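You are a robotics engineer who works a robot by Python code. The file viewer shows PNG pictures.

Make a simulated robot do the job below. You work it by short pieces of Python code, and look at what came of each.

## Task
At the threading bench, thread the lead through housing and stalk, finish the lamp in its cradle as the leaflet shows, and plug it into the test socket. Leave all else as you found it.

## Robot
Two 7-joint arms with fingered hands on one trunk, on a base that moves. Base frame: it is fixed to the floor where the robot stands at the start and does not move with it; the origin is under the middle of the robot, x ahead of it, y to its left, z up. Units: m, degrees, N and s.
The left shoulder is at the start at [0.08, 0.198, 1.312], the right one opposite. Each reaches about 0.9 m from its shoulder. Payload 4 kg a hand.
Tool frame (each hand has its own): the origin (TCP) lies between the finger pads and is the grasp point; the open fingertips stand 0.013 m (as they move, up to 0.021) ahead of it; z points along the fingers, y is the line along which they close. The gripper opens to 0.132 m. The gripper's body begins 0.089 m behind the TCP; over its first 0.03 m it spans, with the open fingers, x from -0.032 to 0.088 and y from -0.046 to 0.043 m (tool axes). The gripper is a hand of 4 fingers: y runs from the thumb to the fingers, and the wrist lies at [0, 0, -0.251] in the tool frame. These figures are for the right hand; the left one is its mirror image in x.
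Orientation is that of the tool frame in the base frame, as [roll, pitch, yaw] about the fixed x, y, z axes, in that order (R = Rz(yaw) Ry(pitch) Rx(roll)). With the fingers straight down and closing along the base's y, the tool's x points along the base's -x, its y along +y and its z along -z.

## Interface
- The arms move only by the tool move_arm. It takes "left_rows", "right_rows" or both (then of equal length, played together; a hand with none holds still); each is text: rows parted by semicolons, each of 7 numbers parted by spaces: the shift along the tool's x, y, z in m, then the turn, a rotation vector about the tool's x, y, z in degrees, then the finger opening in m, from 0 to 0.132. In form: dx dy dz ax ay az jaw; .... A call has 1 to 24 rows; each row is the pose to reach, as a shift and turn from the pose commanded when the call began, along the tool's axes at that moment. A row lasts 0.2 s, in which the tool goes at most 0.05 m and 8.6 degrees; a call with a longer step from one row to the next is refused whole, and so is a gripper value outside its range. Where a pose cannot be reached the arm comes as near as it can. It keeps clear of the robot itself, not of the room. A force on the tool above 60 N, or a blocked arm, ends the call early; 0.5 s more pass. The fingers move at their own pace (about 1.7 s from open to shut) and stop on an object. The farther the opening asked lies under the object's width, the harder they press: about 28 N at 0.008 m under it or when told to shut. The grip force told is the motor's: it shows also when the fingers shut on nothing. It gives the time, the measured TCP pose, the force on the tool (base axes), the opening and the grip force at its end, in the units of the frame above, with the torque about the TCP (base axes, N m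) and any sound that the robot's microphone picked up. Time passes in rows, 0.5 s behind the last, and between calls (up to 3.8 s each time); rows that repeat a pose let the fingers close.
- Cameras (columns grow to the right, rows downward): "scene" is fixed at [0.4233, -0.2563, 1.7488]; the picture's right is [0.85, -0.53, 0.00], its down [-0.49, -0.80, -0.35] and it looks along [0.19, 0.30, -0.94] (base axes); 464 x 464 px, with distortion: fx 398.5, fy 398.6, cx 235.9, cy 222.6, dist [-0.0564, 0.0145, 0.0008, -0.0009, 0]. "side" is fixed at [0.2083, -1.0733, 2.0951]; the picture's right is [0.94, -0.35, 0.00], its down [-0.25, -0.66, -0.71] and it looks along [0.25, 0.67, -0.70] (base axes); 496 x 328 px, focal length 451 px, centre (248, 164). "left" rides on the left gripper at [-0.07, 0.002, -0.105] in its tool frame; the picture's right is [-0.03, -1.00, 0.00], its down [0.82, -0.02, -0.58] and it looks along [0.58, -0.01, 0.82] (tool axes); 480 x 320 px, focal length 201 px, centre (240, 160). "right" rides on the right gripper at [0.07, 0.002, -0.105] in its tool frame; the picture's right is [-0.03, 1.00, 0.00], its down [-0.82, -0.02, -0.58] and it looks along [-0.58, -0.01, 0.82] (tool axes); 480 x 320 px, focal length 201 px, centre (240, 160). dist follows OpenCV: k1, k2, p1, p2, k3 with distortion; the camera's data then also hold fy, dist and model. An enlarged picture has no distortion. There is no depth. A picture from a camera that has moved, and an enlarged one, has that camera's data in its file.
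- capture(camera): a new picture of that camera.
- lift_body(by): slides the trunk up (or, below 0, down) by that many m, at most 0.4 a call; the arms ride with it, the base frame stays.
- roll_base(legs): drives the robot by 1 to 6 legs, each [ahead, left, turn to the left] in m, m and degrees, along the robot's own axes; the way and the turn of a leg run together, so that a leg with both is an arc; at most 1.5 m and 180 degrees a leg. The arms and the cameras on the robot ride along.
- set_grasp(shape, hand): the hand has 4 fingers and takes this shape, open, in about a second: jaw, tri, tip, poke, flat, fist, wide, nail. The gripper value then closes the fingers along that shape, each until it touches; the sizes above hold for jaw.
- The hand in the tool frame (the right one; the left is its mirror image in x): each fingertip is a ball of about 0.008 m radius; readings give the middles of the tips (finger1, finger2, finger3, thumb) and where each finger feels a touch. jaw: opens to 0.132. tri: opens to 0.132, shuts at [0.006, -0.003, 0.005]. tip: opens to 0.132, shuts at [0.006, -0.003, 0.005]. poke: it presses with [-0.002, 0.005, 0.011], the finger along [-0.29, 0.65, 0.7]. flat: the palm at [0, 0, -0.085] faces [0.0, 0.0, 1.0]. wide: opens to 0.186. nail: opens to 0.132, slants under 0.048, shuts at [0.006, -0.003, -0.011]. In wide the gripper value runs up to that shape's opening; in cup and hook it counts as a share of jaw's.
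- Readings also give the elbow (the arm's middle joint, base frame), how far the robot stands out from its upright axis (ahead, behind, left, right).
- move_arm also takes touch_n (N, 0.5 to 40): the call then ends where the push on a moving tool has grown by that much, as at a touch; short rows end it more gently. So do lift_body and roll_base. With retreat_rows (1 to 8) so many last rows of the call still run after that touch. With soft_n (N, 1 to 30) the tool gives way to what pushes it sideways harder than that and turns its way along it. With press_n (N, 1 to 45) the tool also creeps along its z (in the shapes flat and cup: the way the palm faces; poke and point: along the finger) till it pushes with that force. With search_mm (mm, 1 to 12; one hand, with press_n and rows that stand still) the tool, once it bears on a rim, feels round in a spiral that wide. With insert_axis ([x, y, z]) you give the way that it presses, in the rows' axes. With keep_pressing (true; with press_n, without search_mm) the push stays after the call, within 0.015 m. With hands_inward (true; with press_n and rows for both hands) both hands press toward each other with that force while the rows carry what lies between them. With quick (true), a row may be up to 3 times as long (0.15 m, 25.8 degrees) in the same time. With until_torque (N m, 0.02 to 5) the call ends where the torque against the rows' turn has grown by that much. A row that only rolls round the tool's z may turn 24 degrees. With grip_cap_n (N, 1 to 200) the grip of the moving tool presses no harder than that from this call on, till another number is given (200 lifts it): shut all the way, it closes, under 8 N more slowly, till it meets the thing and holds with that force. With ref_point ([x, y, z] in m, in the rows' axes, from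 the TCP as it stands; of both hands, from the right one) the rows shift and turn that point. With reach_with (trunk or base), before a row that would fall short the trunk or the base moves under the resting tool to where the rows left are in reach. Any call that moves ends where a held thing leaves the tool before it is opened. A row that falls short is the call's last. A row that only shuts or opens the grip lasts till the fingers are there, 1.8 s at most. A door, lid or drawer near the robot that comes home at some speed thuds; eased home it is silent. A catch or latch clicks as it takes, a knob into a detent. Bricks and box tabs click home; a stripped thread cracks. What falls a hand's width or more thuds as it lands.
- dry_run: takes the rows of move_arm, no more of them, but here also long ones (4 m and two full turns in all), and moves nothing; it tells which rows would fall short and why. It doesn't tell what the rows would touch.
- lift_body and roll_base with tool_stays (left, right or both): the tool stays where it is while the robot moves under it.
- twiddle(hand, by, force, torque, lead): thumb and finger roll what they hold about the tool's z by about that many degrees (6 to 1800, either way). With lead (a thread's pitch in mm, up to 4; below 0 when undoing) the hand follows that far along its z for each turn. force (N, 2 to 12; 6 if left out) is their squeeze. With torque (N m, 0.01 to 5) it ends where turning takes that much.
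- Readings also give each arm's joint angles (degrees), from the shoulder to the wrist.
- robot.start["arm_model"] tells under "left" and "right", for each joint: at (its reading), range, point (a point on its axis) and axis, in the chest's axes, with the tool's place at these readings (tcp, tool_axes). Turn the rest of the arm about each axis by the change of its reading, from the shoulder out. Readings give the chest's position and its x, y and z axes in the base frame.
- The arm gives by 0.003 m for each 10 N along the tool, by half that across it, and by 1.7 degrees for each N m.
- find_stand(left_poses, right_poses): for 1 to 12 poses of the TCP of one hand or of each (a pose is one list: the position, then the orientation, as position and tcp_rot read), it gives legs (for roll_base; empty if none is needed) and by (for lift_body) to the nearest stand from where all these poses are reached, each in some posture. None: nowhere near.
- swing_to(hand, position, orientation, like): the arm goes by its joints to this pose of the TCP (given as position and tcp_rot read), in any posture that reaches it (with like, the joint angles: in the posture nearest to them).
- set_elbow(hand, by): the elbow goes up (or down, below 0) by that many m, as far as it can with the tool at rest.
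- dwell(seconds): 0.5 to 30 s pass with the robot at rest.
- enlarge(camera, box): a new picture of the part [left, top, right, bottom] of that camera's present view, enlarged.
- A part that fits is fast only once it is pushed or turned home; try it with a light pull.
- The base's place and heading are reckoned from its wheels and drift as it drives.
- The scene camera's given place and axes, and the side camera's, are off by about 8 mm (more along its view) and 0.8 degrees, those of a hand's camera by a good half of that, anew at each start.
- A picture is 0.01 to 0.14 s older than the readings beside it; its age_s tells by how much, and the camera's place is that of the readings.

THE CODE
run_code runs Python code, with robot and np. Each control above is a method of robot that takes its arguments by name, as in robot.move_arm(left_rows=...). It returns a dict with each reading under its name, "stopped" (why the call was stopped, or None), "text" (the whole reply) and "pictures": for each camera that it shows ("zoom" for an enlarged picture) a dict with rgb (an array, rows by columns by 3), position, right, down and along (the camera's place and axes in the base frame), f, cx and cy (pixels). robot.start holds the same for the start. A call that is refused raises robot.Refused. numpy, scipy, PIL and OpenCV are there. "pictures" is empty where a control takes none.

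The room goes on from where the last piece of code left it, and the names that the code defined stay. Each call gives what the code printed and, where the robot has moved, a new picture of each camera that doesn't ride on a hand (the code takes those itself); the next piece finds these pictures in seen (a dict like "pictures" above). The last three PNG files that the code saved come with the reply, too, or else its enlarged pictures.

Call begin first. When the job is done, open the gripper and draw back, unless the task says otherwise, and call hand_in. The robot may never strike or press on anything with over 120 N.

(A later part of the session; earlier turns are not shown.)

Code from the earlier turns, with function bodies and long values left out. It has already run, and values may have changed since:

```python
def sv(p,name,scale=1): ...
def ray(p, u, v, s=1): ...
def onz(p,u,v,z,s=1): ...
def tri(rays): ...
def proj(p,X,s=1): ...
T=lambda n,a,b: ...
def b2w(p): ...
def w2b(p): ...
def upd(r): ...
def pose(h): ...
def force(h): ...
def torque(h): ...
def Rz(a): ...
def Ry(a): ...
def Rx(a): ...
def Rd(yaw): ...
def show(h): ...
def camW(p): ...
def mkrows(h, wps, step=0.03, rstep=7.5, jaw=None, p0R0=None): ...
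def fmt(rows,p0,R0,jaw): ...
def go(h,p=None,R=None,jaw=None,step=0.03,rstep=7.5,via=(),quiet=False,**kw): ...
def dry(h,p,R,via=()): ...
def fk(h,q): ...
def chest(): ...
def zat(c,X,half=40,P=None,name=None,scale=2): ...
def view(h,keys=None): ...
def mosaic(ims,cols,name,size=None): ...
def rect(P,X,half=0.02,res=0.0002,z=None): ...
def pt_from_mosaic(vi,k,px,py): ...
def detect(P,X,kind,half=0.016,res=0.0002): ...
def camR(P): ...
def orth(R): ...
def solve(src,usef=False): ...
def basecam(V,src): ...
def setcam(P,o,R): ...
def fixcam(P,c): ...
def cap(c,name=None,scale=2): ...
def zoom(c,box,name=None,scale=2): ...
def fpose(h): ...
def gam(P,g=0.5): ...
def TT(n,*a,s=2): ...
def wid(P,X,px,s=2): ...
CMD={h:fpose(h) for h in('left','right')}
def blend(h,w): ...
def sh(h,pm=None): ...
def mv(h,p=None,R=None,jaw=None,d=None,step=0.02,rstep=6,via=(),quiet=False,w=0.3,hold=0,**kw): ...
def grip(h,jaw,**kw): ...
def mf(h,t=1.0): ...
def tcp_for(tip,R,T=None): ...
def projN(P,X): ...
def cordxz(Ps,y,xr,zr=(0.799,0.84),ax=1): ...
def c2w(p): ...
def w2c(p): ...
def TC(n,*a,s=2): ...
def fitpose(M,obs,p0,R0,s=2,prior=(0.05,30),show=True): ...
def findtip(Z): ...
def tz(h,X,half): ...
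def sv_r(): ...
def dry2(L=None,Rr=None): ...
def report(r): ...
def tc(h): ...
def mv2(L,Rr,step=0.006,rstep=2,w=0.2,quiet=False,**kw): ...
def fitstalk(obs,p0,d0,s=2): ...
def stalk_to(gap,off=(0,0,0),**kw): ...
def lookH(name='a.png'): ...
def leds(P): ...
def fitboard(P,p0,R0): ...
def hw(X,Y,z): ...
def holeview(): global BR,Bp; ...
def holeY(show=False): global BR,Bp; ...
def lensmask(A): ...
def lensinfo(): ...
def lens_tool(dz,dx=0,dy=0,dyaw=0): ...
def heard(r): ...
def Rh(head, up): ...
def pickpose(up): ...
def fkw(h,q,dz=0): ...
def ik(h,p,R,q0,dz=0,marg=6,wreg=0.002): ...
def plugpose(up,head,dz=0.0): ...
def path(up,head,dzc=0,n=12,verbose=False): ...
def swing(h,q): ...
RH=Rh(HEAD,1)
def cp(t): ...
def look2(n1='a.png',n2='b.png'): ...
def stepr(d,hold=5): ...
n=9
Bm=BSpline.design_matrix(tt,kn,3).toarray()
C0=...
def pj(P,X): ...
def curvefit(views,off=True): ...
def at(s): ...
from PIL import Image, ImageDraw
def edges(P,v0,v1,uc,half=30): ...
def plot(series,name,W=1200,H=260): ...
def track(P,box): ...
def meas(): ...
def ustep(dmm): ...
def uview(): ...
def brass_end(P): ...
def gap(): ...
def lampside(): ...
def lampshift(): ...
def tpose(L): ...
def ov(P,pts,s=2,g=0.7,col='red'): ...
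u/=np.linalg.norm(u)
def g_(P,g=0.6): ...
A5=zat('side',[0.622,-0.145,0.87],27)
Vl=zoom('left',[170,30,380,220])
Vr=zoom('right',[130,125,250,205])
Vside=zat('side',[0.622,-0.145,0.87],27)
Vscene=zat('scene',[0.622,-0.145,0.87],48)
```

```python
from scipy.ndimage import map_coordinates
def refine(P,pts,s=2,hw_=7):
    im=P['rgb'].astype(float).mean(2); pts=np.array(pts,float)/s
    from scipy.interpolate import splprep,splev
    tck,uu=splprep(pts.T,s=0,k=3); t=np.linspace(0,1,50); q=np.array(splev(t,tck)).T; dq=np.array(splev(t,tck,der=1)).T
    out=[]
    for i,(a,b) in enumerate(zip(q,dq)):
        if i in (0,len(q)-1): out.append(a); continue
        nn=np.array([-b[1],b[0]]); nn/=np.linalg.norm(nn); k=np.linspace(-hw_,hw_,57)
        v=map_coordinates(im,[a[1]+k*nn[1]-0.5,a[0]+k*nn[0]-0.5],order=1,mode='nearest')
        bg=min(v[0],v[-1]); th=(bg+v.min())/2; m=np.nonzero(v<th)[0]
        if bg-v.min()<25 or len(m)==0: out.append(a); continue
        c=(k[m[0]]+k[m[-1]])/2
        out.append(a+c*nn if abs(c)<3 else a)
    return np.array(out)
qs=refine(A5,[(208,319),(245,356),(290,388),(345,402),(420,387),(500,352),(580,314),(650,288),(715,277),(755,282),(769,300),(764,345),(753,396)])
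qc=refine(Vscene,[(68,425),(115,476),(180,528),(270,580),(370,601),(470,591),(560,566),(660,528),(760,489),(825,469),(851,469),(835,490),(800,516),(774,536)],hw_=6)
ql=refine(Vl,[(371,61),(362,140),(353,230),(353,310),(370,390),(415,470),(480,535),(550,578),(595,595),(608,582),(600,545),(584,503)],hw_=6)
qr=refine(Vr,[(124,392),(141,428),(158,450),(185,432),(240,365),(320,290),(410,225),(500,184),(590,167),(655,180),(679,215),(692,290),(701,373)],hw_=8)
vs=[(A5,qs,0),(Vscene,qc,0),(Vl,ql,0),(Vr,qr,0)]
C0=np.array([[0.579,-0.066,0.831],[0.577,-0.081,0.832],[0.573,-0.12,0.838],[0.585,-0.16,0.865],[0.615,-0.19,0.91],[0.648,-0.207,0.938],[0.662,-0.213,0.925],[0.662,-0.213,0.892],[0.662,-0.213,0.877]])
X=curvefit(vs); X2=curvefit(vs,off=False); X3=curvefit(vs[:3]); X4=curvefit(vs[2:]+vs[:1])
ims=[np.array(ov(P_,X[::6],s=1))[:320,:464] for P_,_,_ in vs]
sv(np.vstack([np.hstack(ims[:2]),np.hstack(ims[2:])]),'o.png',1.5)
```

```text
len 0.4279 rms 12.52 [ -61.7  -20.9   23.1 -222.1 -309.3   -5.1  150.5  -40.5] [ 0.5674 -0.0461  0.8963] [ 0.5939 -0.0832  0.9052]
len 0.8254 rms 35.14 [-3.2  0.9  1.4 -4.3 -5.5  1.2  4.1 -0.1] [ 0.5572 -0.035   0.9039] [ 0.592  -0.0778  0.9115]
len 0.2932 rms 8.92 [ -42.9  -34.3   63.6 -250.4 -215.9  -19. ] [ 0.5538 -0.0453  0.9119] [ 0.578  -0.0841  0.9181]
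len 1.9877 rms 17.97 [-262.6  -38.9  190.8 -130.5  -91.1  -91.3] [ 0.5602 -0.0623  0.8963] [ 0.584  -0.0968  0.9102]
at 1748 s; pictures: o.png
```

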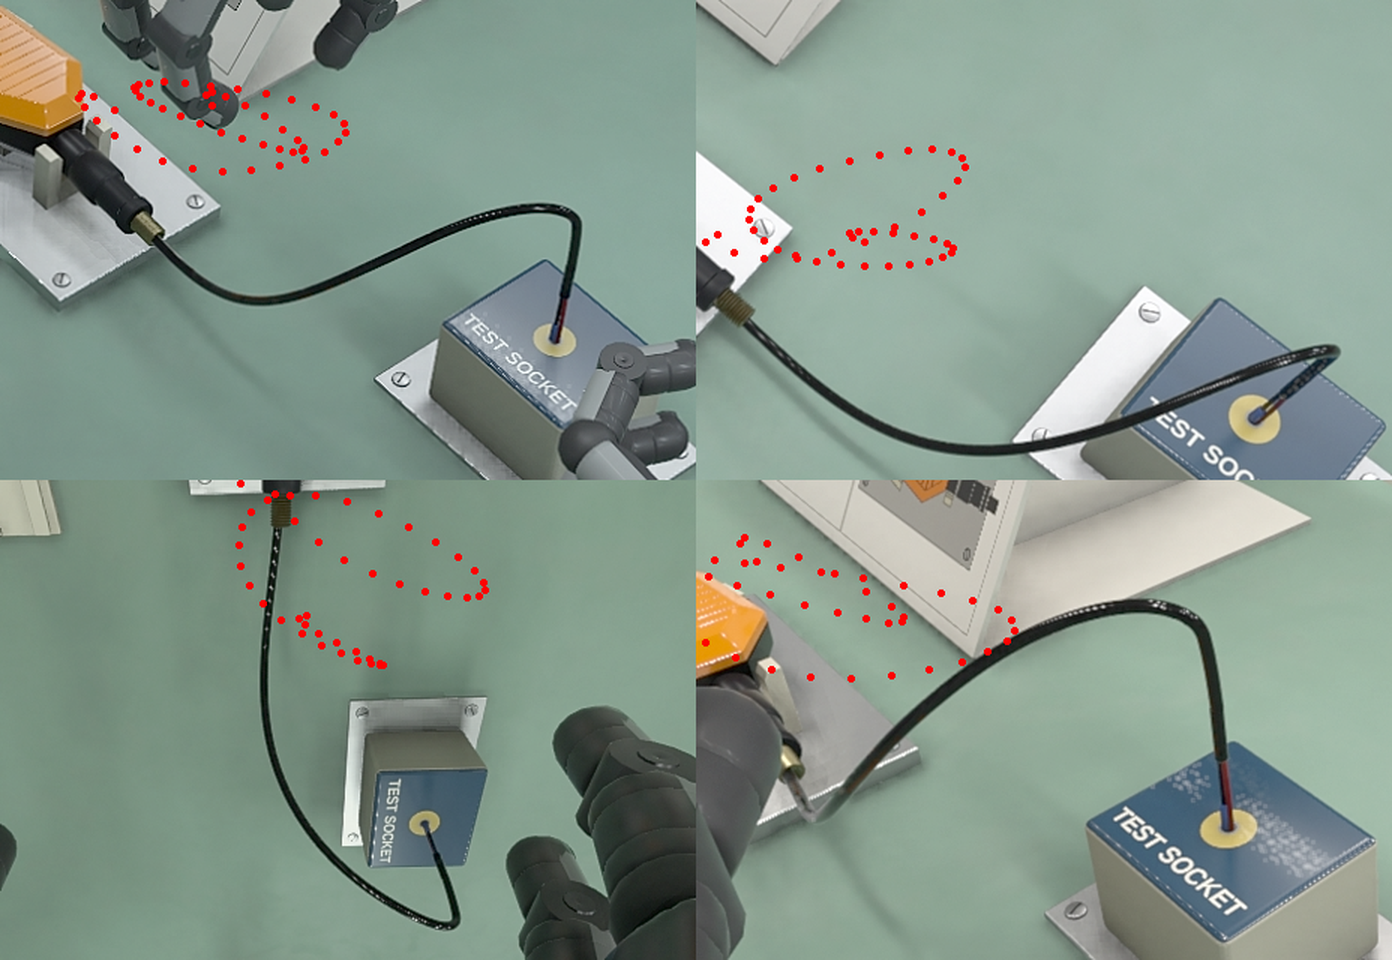

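```python
vs=[(A5,qs*2,0),(Vscene,qc*2,0),(Vl,ql*2,0),(Vr,qr*2,0)]
X=curvefit(vs); X2=curvefit(vs,off=False); X3=curvefit(vs[:3]); X4=curvefit(vs[2:]+vs[:1])
ims=[np.array(ov(P_,X[::6],s=1))[:320,:464] for P_,_,_ in vs]
sv(np.vstack([np.hstack(ims[:2]),np.hstack(ims[2:])]),'o.png',1.5)
```

```text
len 0.7218 rms 6.09 [ -72.   -54.7   -1.9 -134.7 -174.6  -39.5   29.1  -57.4] [ 0.574  -0.059   0.8588] [ 0.6318 -0.1538  0.8805]
len 1.3037 rms 21.1 [-0.9  0.6  0.8 -2.4 -3.6  0.1  1.6 -0.1] [ 0.571  -0.0502  0.8706] [ 0.6352 -0.1424  0.8797]
len 0.8352 rms 6.42 [ -53.1  -80.3   25.6 -144.1 -176.5   -8.4] [ 0.5745 -0.055   0.8458] [ 0.6288 -0.15    0.8722]
len 1.0352 rms 6.42 [-156.2  -70.3   25.  -108.6  -70.  -104.9] [ 0.5704 -0.0674  0.8525] [ 0.625  -0.1632  0.8801]
at 1748 s; pictures: o.png
```

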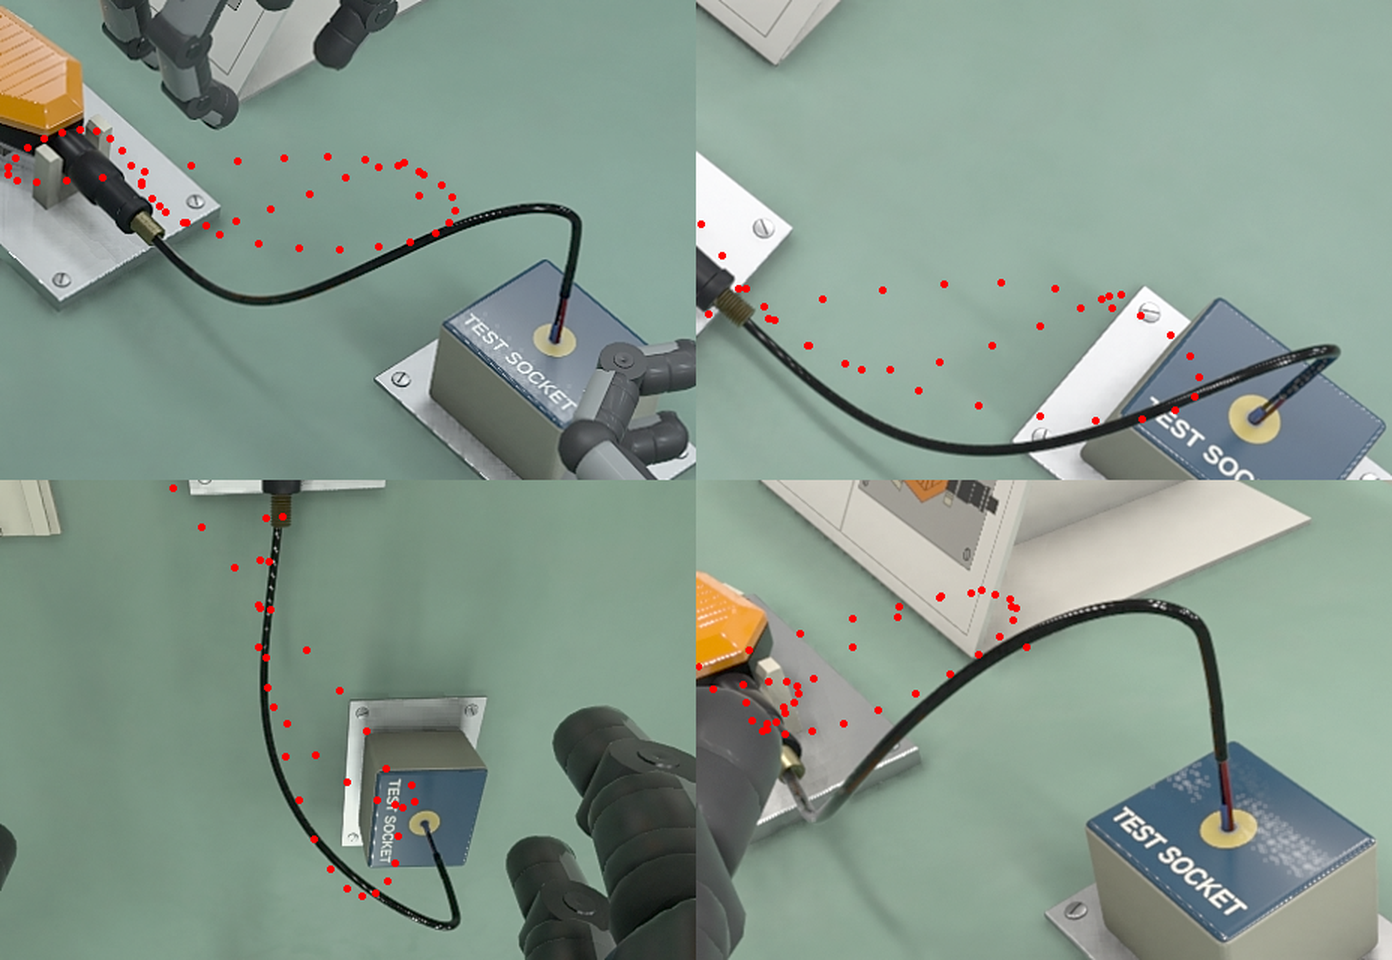

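```python
vs=[(A5,qs*3,0),(Vscene,qc*3,0),(Vl,ql*3,0),(Vr,qr*3,0)]
X=curvefit(vs); X2=curvefit(vs,off=False); X3=curvefit(vs[:3]); X4=curvefit(vs[2:]+vs[:1])
ims=[np.array(ov(P_,X[::6],s=1))[:320,:464] for P_,_,_ in vs]
sv(np.vstack([np.hstack(ims[:2]),np.hstack(ims[2:])]),'o.png',1.5)
```

```text
len 0.275 rms 1.41 [ 6.8  3.7  5.3 -0.6  5.5 -1.8  3.4  4.1] [ 0.5776 -0.0652  0.8308] [ 0.6596 -0.2126  0.8775]
len 0.2749 rms 2.03 [ 0.4  0.5  0.1  0.   0.6 -0.3 -0.6 -0.2] [ 0.5784 -0.0655  0.8299] [ 0.6604 -0.2131  0.8768]
len 0.2751 rms 1.37 [ 7.   4.   5.4 -1.2  6.3 -2.7] [ 0.5774 -0.0653  0.8312] [ 0.6587 -0.2127  0.8777]
len 0.2745 rms 0.73 [3.7 0.7 0.  1.3 6.4 2.3] [ 0.5778 -0.065   0.8297] [ 0.6607 -0.2128  0.8775]
at 1748 s; pictures: o.png
```

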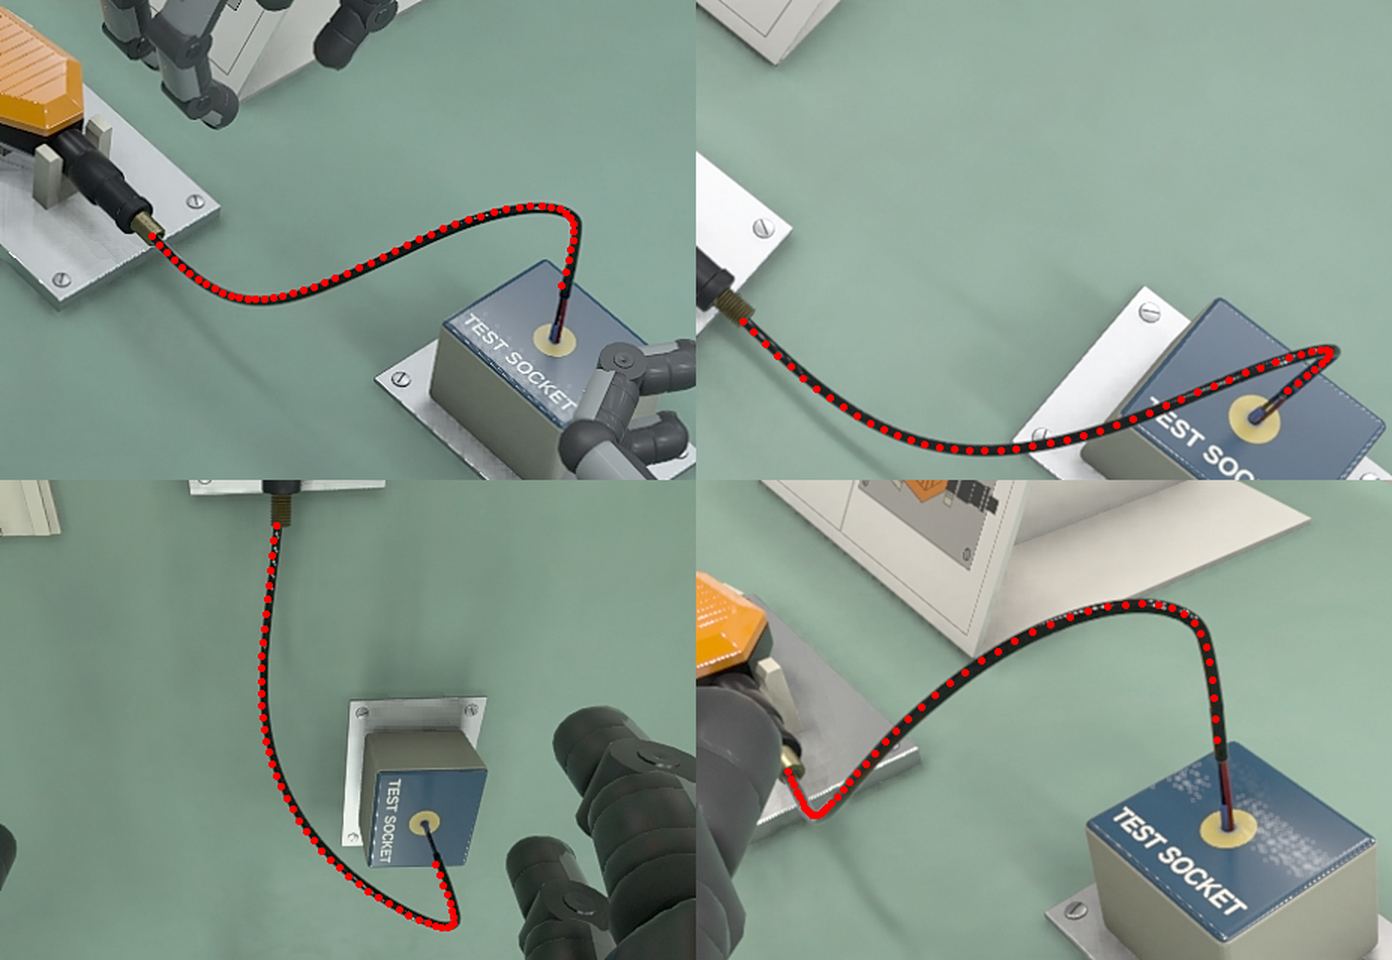

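```python
for yy in (-0.091,-0.109,-0.127): print(X4[np.argmin(abs(X4[:120,1]-yy))].round(4))
r=mv('left',np.array([0.46,-0.05,0.99]),Rd(88),step=0.025,jaw=0.04)
r=mv('left',np.array([0.5757,-0.1075,0.985]),Rd(87.8),step=0.02)
print(r['bad'])
```

```text
[ 0.5741 -0.0911  0.8351]
[ 0.5718 -0.1092  0.8428]
[ 0.5708 -0.1271  0.8541]
left p [ 0.459  -0.0503  0.9904] z [ 0.002  0.001 -1.   ] x [-0.036 -0.999 -0.001] gap 0.0405 gf 0.1 F [ 0.4 -0.6  0.6] q [-33, 0, 53, 59, 119, 148, -29]
left p [ 0.5767 -0.1068  0.9837] z [ 0.001  0.002 -1.   ] x [-0.036 -0.999 -0.002] gap 0.0406 gf 0.1 F [ 0.4 -0.2  0.2] q [-31, 40, 21, 38, 136, 124, -13]
False
at 1753 s; pictures: scene, side
```

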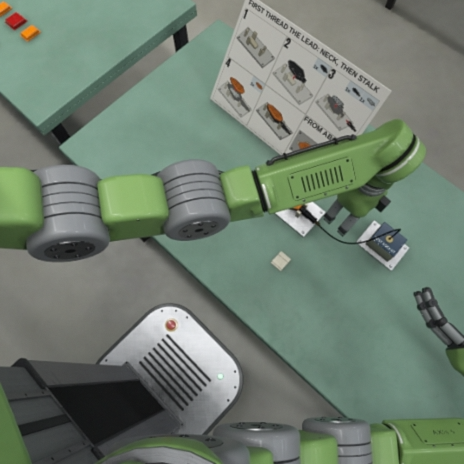

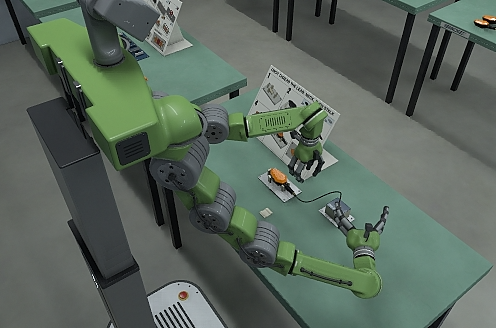

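```python
r=upd(robot.lift_body(by=-0.07)); print(r['stopped'])
for h in ('left','right'): CMD[h]=fpose(h); sh(h)
r=mv('left',np.array([0.5752,-0.1085,0.865]),Rd(87.8),step=0.008)
r=mv('left',np.array([0.5752,-0.1085,0.8405]),Rd(87.8),step=0.004,hold=2)
g,P,v=gap(); print(g); sv(g_(P),'u.png',2)
Lf=cap('left'); sv(g_(Lf,0.75),'l.png',2)
B0=zat('side',[0.622,-0.145,0.87],27)
```

```text
None
left p [ 0.5753 -0.1077  0.9138] z [ 0.003  0.001 -1.   ] x [-0.037 -0.999 -0.001] gap 0.0406 gf 0.0 F [-1.  -0.2 -0.7] q [-31, 40, 21, 37, 137, 123, -13]
right p [ 0.579  -0.3613  0.9563] z [0.667 0.745 0.001] x [ 0.001 -0.002  1.   ] gap 0.1293 gf 0.1 F [ 0.5  0.1 -1.2] q [46, 24, 7, 46, 128, -116, 27]
left p [ 0.5763 -0.1076  0.8649] z [ 0.002  0.    -1.   ] x [-0.037 -0.999 -0.   ] gap 0.0406 gf 0.0 F [-0.7  0.3  0.2] q [-31, 43, 12, 35, 143, 111, -6]
left p [ 0.5755 -0.1088  0.8398] z [ 0.001  0.001 -1.   ] x [-0.037 -0.999 -0.001] gap 0.0406 gf 0.0 F [-0.3  0.5  0.6] q [-31, 46, 8, 33, 146, 105, -3]
27.195161660613152
at 1758 s; pictures: scene, side, u.png, l.png
```

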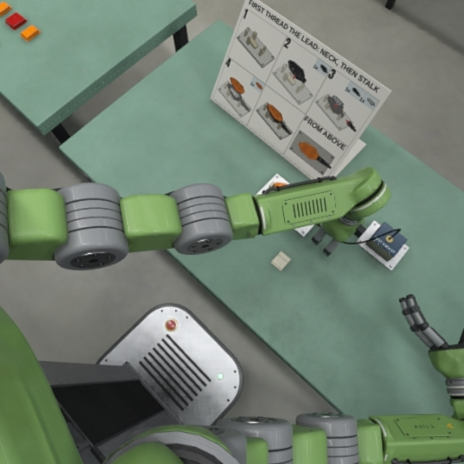

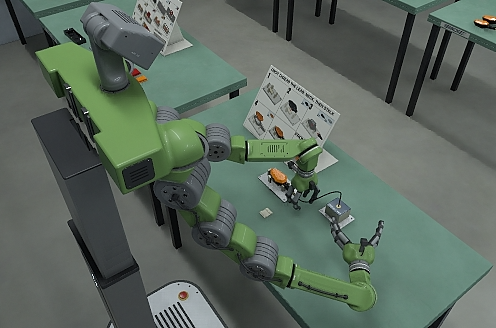

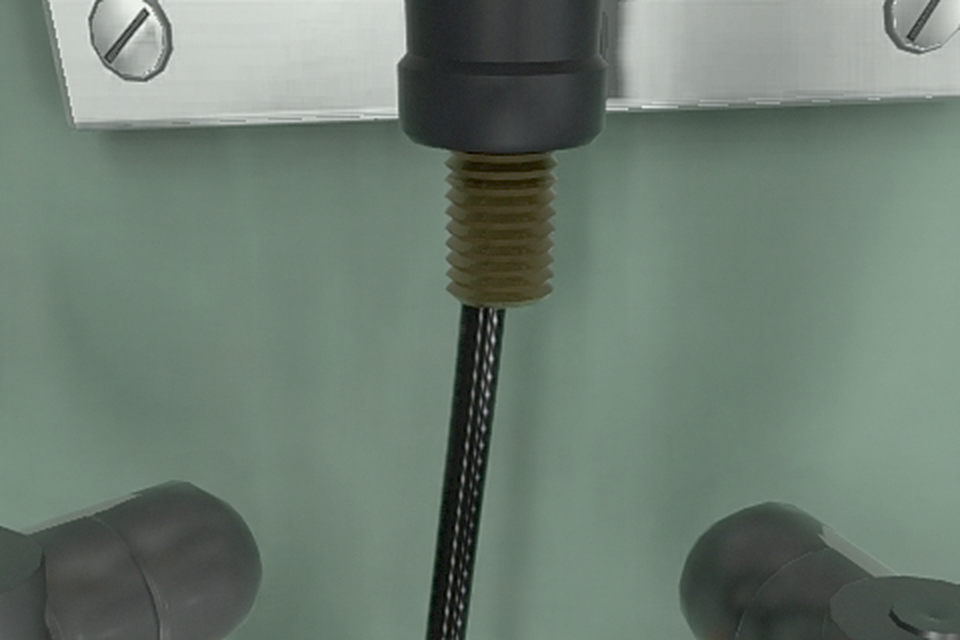

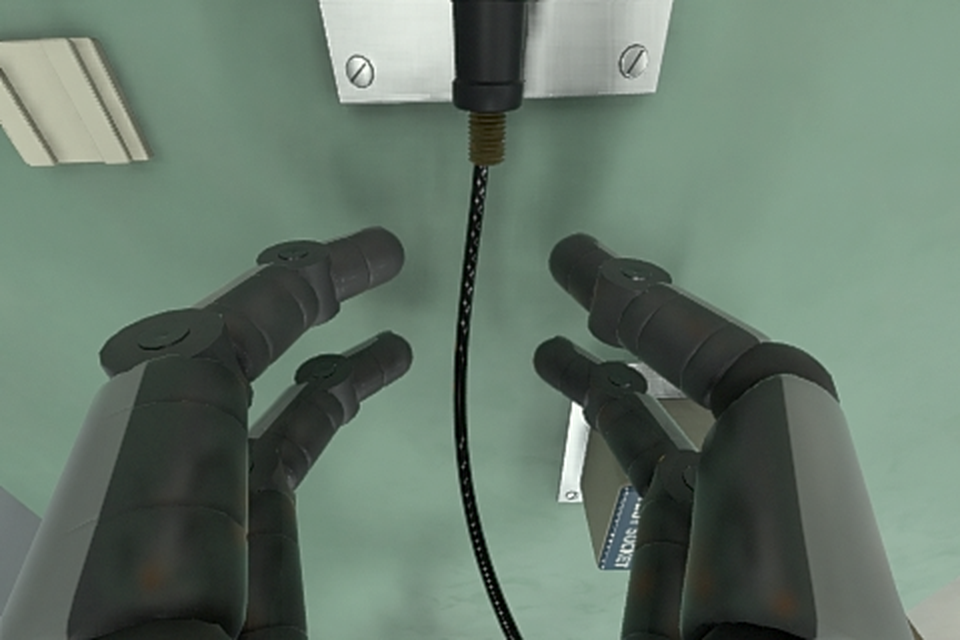

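```python
r=grip('left',0.010,hold=3)
r=grip('left',0.0,hold=6,grip_cap_n=12)
g0,P0_,v=gap(); print('clamped',g0,mf('left'))
B1=zat('side',[0.622,-0.145,0.87],27)
for i in range(4):
    r=mv('left',d=-u*0.0005,step=0.0005,w=0.0,hold=3,quiet=True)
    g,P,v=gap(); print(g,mf('left'),fpose('left')[0].round(4))
    if g0-g>0.9: break
print(lampshift())
Image.fromarray(np.hstack([g_(P0_),g_(P)])).resize((1440,480)).save('u.png')
```

```text
left p [ 0.5758 -0.1089  0.84  ] z [ 0.002  0.    -1.   ] x [-0.038 -0.999 -0.   ] gap 0.0062 gf 1.1 F [ 0.7  0.  -0.1] q [-31, 46, 8, 33, 146, 105, -3]
left p [ 0.5758 -0.1088  0.84  ] z [ 0.002  0.    -1.   ] x [-0.038 -0.999 -0.   ] gap 0.0052 gf 11.6 F [-0.5 -0.6 -0.1] q [-31, 46, 8, 33, 146, 105, -3]
clamped 27.148958860210087 [0.1532 0.0322 0.19  ]
26.88807119226371 [-0.0113  0.0753 -0.1   ] [ 0.576  -0.1084  0.8397]
25.991991971785147 [ 0.0119 -0.2306 -0.09  ] [ 0.576  -0.108   0.8403]
[-0.1 -0.1]
at 1768 s; pictures: scene, side, u.png
```

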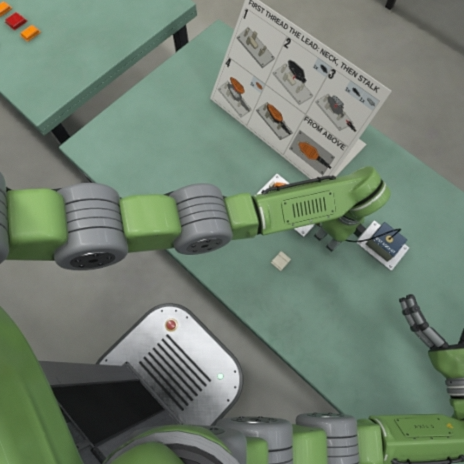

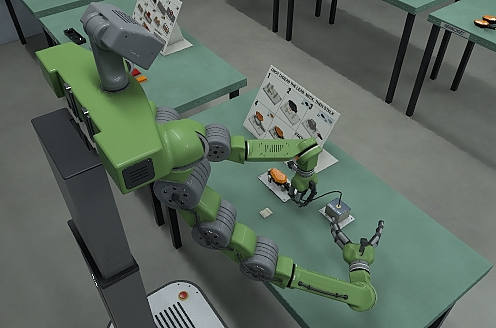

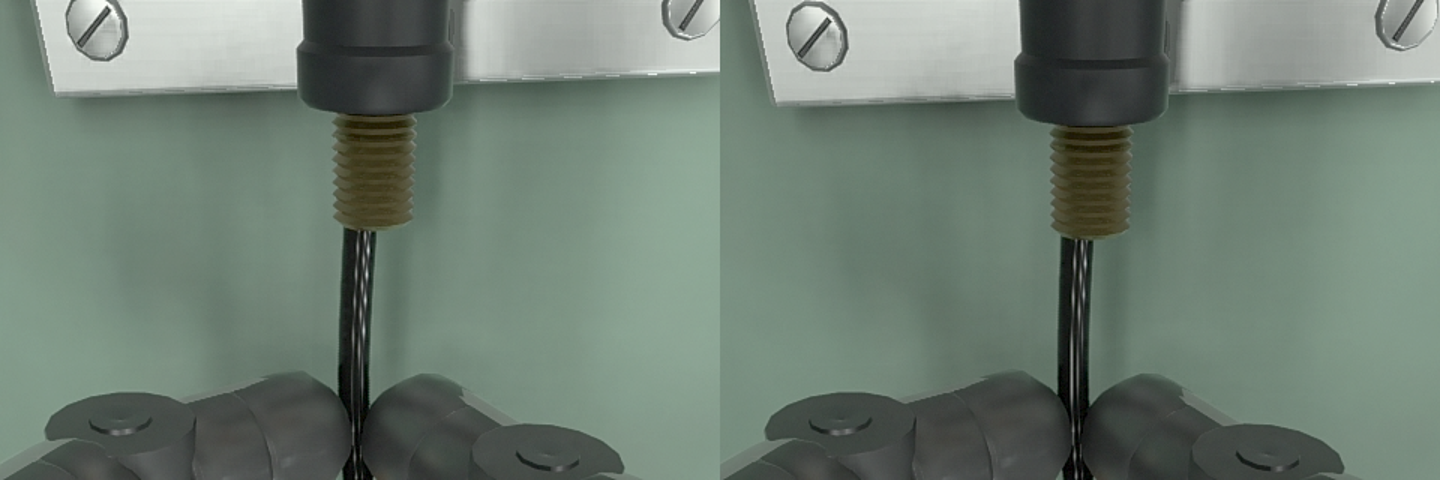

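```python
B2=zat('side',[0.622,-0.145,0.87],27)
r=grip('left',0.010,hold=3)
r=grip('left',0.04,hold=4)
r=mv('left',d=[0,0.001,0.075],step=0.008,w=0.0)
r=upd(robot.lift_body(by=0.07)); print(r['stopped'])
for h in ('left','right'): CMD[h]=fpose(h); sh(h)
B3=zat('side',[0.622,-0.145,0.87],27)
r=grip('left',0.13,hold=2)
Vl2=zoom('left',[170,30,380,220]); Vr2=zoom('right',[130,125,250,205])
o=np.dstack([g_(A5).mean(2),g_(B3).mean(2),g_(B3).mean(2)]).astype(np.uint8)
sv(o,'o.png',2); sv(g_(Vl2,0.75),'l.png',2); sv(g_(Vr2,0.75),'r.png',2)
print(lampshift())
```

```text
left p [ 0.5758 -0.1079  0.8401] z [ 0.002  0.001 -1.   ] x [-0.037 -0.999 -0.001] gap 0.0099 gf 0.0 F [ 0.2 -0.1 -0.2] q [-31, 45, 8, 33, 146, 105, -4]
left p [ 0.5758 -0.1079  0.8401] z [ 0.002  0.001 -1.   ] x [-0.037 -0.999 -0.001] gap 0.0399 gf 0.0 F [-0.1  0.2  0.4] q [-31, 45, 8, 33, 146, 105, -4]
left p [ 0.575  -0.1062  0.916 ] z [ 0.004 -0.    -1.   ] x [-0.037 -0.999  0.   ] gap 0.0399 gf 0.0 F [-0.4  0.4  0.1] q [-31, 39, 21, 38, 136, 123, -13]
None
left p [ 0.5765 -0.1066  0.9858] z [ 0.002  0.001 -1.   ] x [-0.036 -0.999 -0.001] gap 0.0399 gf 0.0 F [-0.3  0.7 -0.7] q [-31, 39, 22, 38, 136, 124, -14]
right p [ 0.5806 -0.3614  1.0255] z [0.667 0.745 0.   ] x [-0. -0.  1.] gap 0.1293 gf 0.1 F [-0.4  0.1 -0.1] q [46, 24, 8, 46, 128, -116, 27]
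left p [ 0.5766 -0.1068  0.9865] z [ 0.003  0.001 -1.   ] x [-0.037 -0.999 -0.001] gap 0.1299 gf 0.1 F [ 0.5 -0.5 -0.2] q [-31, 39, 22, 38, 136, 124, -14]
[-7.1 -1.9]
at 1777 s; pictures: scene, side, o.png, l.png, r.png
```

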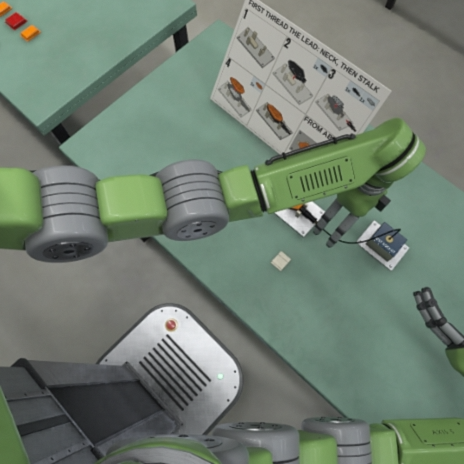

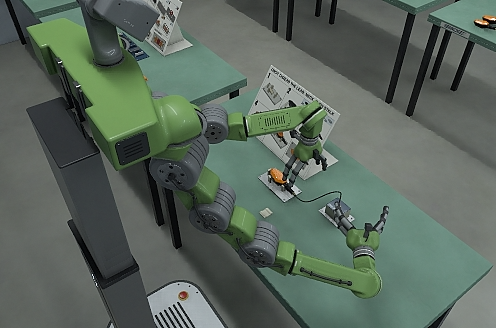

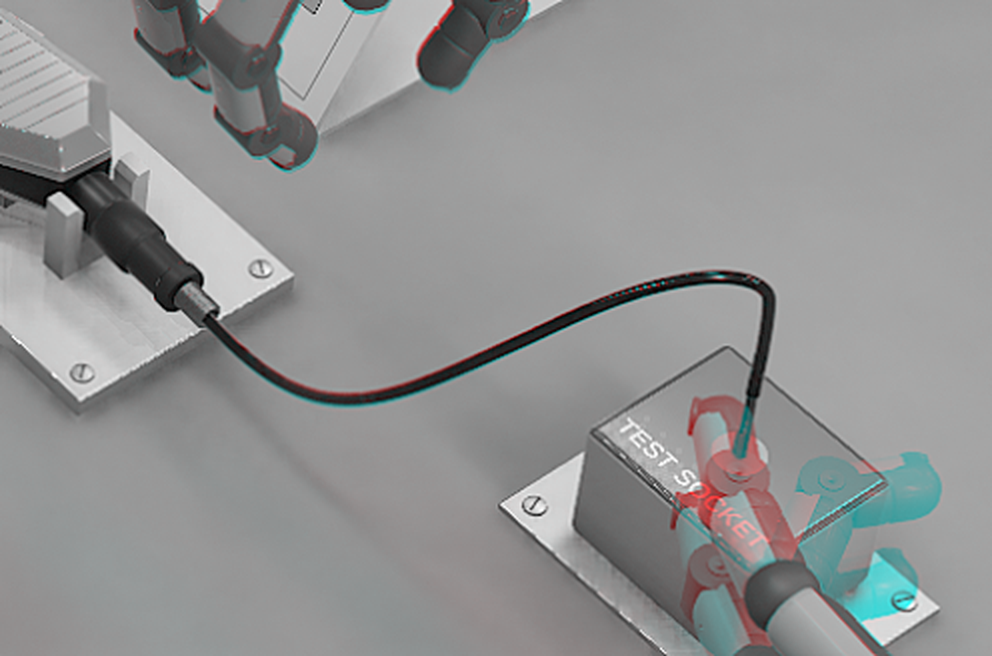

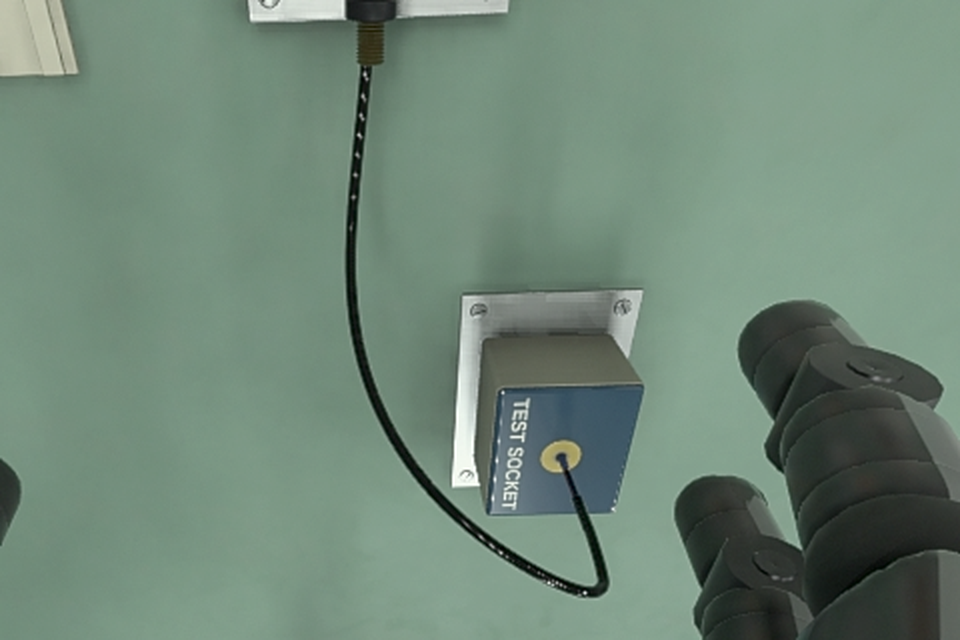

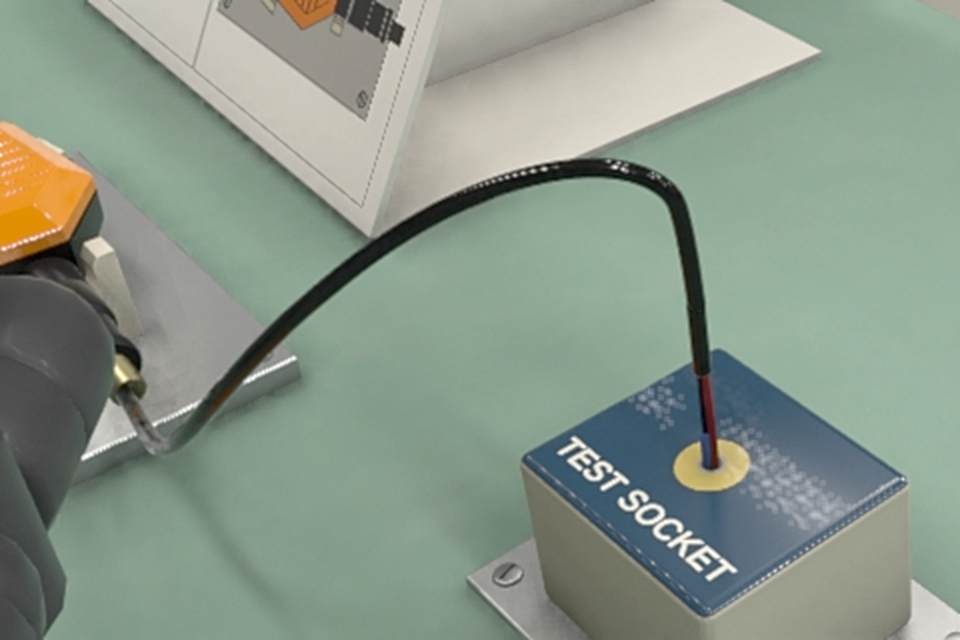

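```python
r=mv('left',np.array([0.46,-0.05,0.99]),Rd(88),step=0.02)
r=mv('left',np.array([0.40,0.18,1.0]),Rd(55),step=0.025)
dry('right',np.array([0.50,-0.45,1.06]),RH)
r=mv('right',np.array([0.50,-0.45,1.06]),RH,step=0.02)
print('lamp',lampshift())
Vside2=zat('side',[0.622,-0.145,0.87],27); Vscene2=zat('scene',[0.622,-0.145,0.87],48)
qs2=refine(Vside2,[(208,319),(245,355),(290,386),(345,400),(420,385),(500,351),(580,314),(650,288),(715,277),(755,282),(769,300),(764,345),(753,396)])
qc2=refine(Vscene2,[(68,425),(115,476),(180,526),(270,578),(370,599),(470,589),(560,565),(660,528),(760,489),(825,469),(851,469),(835,490),(800,516),(774,536)],hw_=6)
ql2=refine(Vl2,[(366,64),(358,140),(351,230),(352,310),(370,390),(415,470),(480,535),(548,577),(590,593),(603,580),(595,543),(578,501)],hw_=6)
qr2=refine(Vr2,[(125,393),(143,428),(162,449),(188,431),(243,364),(321,290),(411,225),(501,184),(591,167),(656,180),(680,215),(694,290),(703,374)],hw_=8)
vs2=[(Vside2,qs2*3,0),(Vscene2,qc2*3,0),(Vl2,ql2*3,0),(Vr2,qr2*3,0)]
X=curvefit(vs2); X2=curvefit(vs2,off=False); X3=curvefit(vs2[:3]); X4=curvefit(vs2[2:]+vs2[:1])
```

```text
left p [ 0.4584 -0.0491  0.9898] z [-0.002 -0.004 -1.   ] x [-0.036 -0.999  0.004] gap 0.1299 gf 0.1 F [ 0.2 -0.6 -0.1] q [-33, 0, 53, 59, 119, 148, -29]
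left p [0.4006 0.1805 1.0001] z [-0.004 -0.001 -1.   ] x [-0.574 -0.819  0.004] gap 0.13 gf 0.0 F [0.1 0.3 0.1] q [-3, -42, 84, 70, 120, 147, -91]
every row is in reach
right fingertips at the last pose, as now bent (base frame): [[0.859, -0.486, 1.078], [0.859, -0.485, 1.042], [0.729, -0.418, 1.042], [0.729, -0.418, 1.079]]
right p [ 0.4992 -0.4511  1.0604] z [ 0.668  0.744 -0.001] x [ 0.001 -0.     1.   ] gap 0.1293 gf 0.1 F [0.2 0.7 0. ] q [60, 27, 11, 43, 140, -138, 44]
lamp [-0.  -0.1]
len 0.2738 rms 1.36 [ 3.8  4.8  0.7  0.5  5.5 -3.2  6.3  0.7] [ 0.578  -0.0657  0.8312] [ 0.6599 -0.2129  0.878 ]
len 0.2753 rms 2.0 [ 0.2  0.7 -0.   0.3  0.6 -0.4 -0.3 -0.6] [ 0.5789 -0.0656  0.8298] [ 0.6609 -0.2131  0.8769]
len 0.2741 rms 1.31 [ 5.8  3.6  3.5 -1.   7.3 -2. ] [ 0.5776 -0.0655  0.8313] [ 0.6589 -0.2128  0.8776]
len 0.2731 rms 0.63 [ 2.5 -1.7  1.4 -1.3  2.3  3.9] [ 0.5784 -0.0657  0.8302] [ 0.6611 -0.2133  0.8781]
at 1783 s; pictures: scene, side, 3416_zoom.png, 3418_zoom.png, 3420_zoom.png
```

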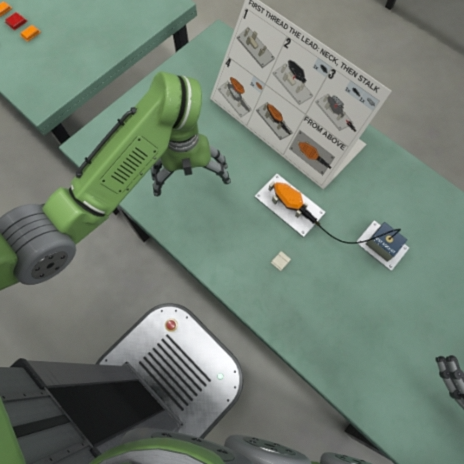

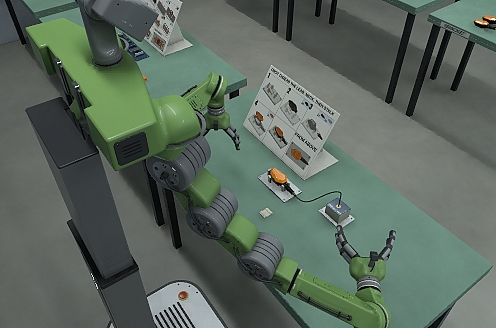

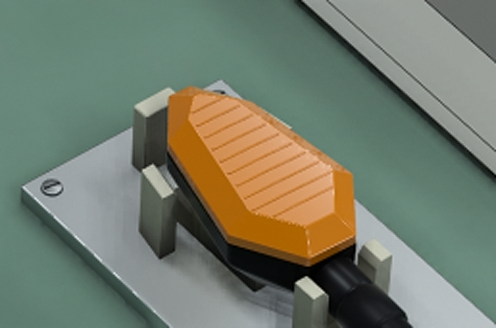

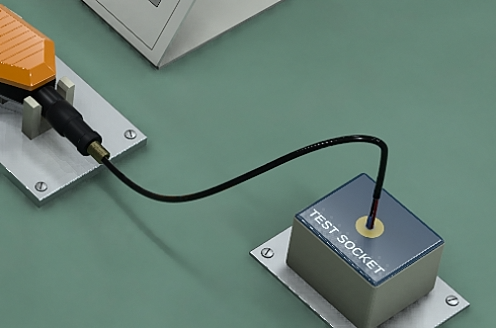

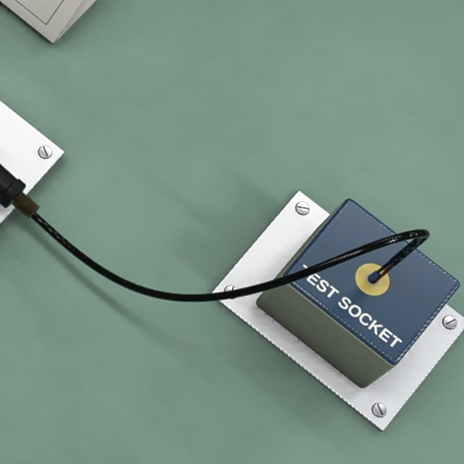

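```python
r=robot.dwell(seconds=30); print(heard(r)); print(r['text'][:900])
E=zat('side',[0.622,-0.145,0.87],27)
o=np.dstack([g_(Vside2).mean(2),g_(E).mean(2),g_(E).mean(2)]).astype(np.uint8)
S=cap('scene'); s0=robot.start['pictures']['scene']['rgb']
sv(np.hstack([s0,S['rgb']]),'cmp.png',1.6)
Z=zoom('scene',[245,95,385,245]); sv(g_(Z,0.8),'z.png',2)
sv(o,'o.png',2)
```

```text
[]
clock: 1812.9
left_position: [0.5346, 0.1279, 1.0003]
left_tcp_rot: [179.8, -0.2, -110.3]
left_wrist_force: [-0.8, 1.2, -0.9]
left_mean force: [0.05, 0.0, -0.03]
left_torque: [-0.02, -0.02, -0.01]
left_finger_gap: 0.13
left_finger_force: 0.0
left_shape: jaw
left_fingertips: [[-0.018, 0.0727, 0.0047], [0.0173, 0.0728, 0.0048], [0.018, -0.0731, 0.005], [-0.018, -0.073, 0.006]]
left_joint angles: [-3.1, -42.1, 84.1, 70.1, 120.6, 147.2, -91.4]
left_elbow: [0.2439, 0.0677, 1.172]
right_position: [0.7896, -0.4578, 1.06]
right_tcp_rot: [-86.4, -89.9, -30.7]
right_wrist_force: [0.0, 0.6, -0.3]
right_mean force: [-0.05, 0.04, -0.02]
right_torque: [-0.01, -0.01, -0.01]
right_finger_gap: 0.1293
right_finger_force: 0.0
right_shape: nail
right_fingertips: [[0.0185, 0.0743, 0.0052], [-0.0186, 0.0732, 0.0049], [-0.017, -0.0729, 0.0061], [0.019, -0.0724, 0.005]]
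right_joint angles: [60.3, 27.0, 11.7, 43
at 1813 s; pictures: scene, side, cmp.png, z.png, o.png
```

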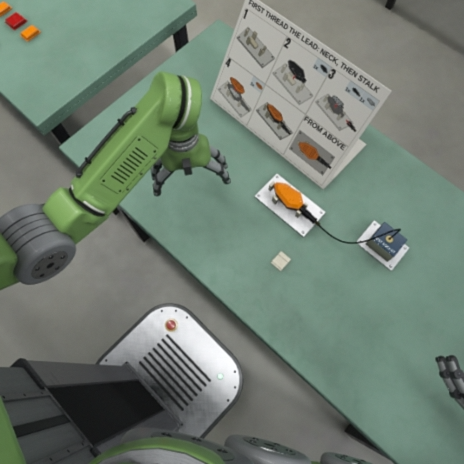

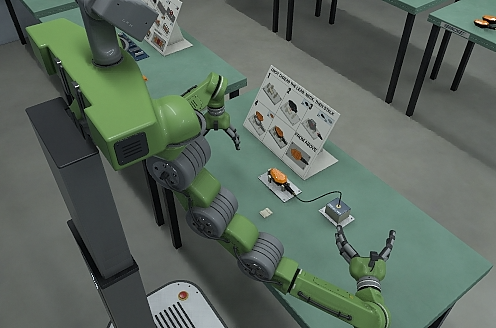

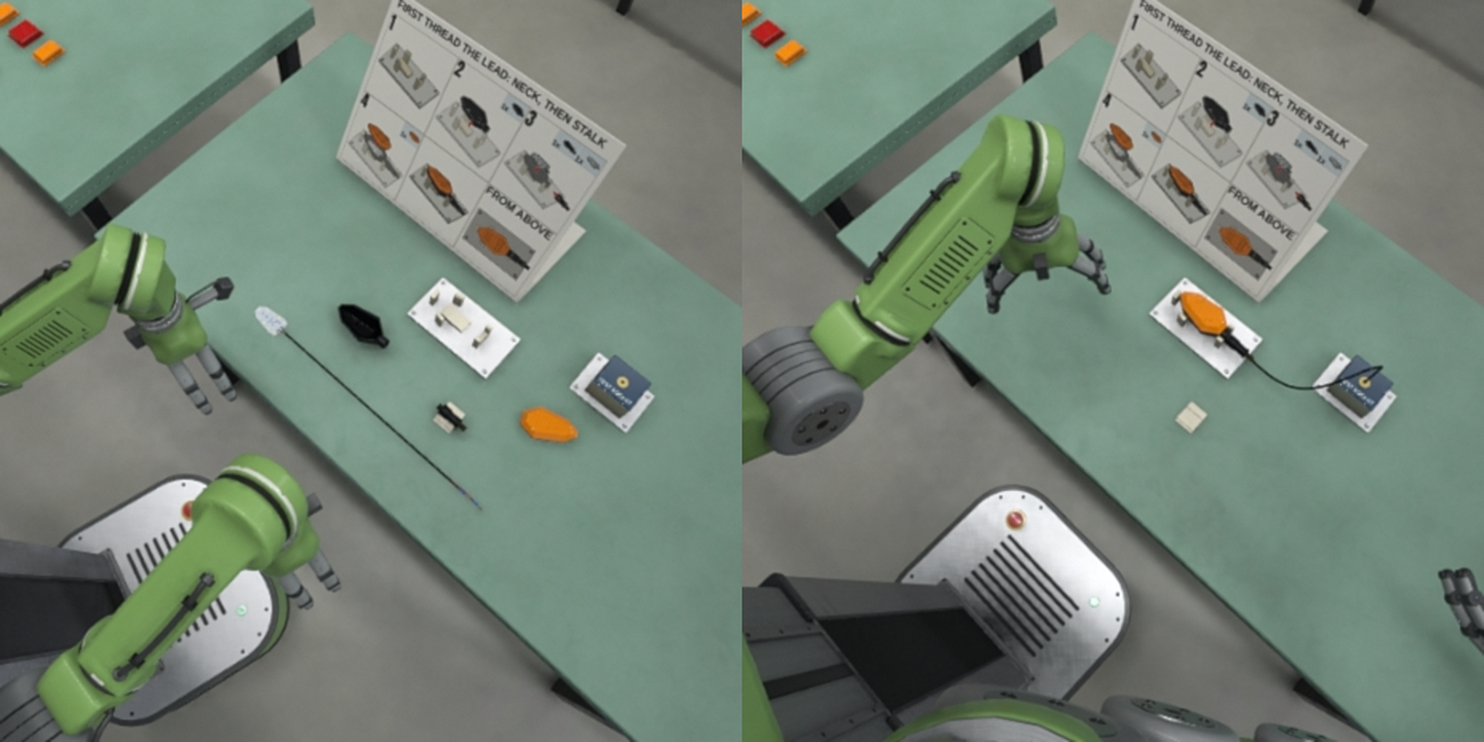

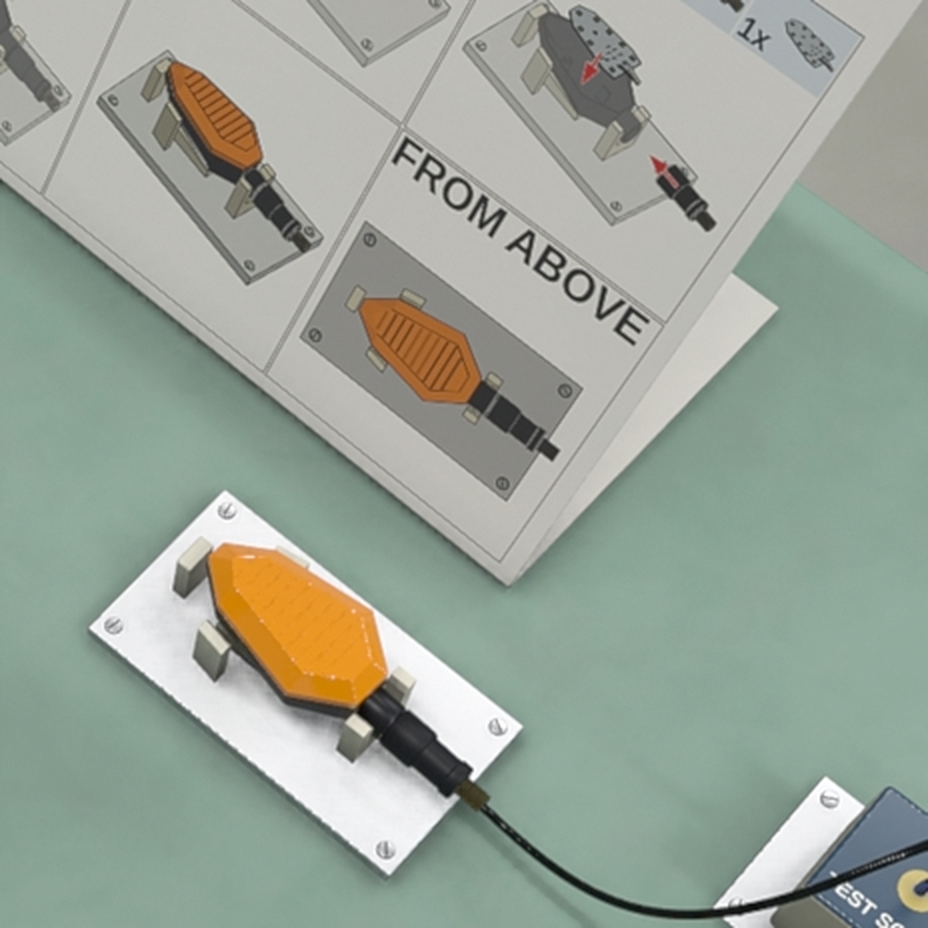

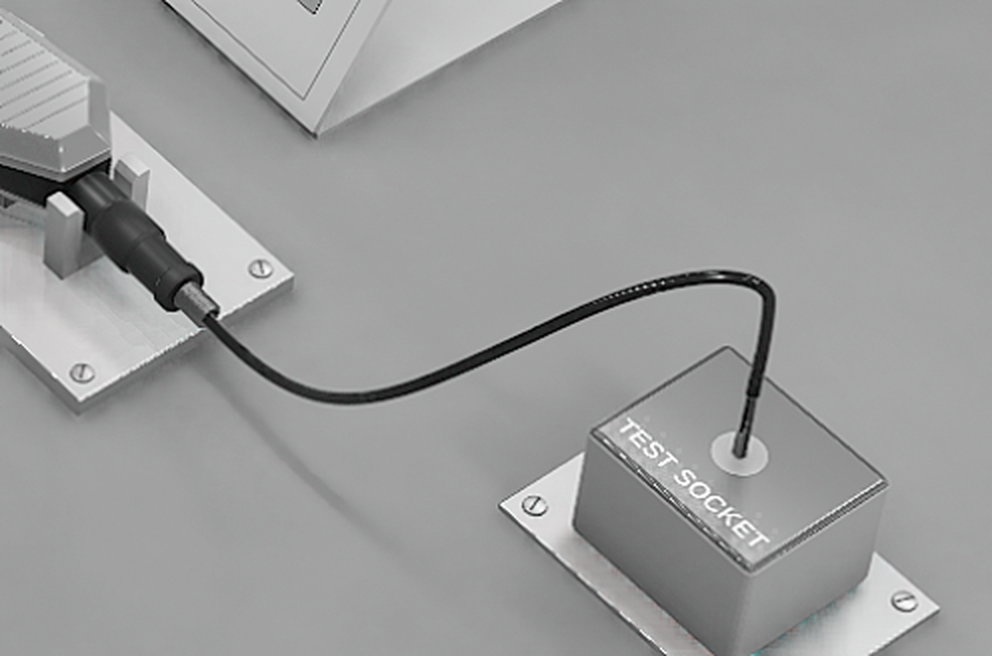

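Request:
hand_in()

```text
Handed in.
```

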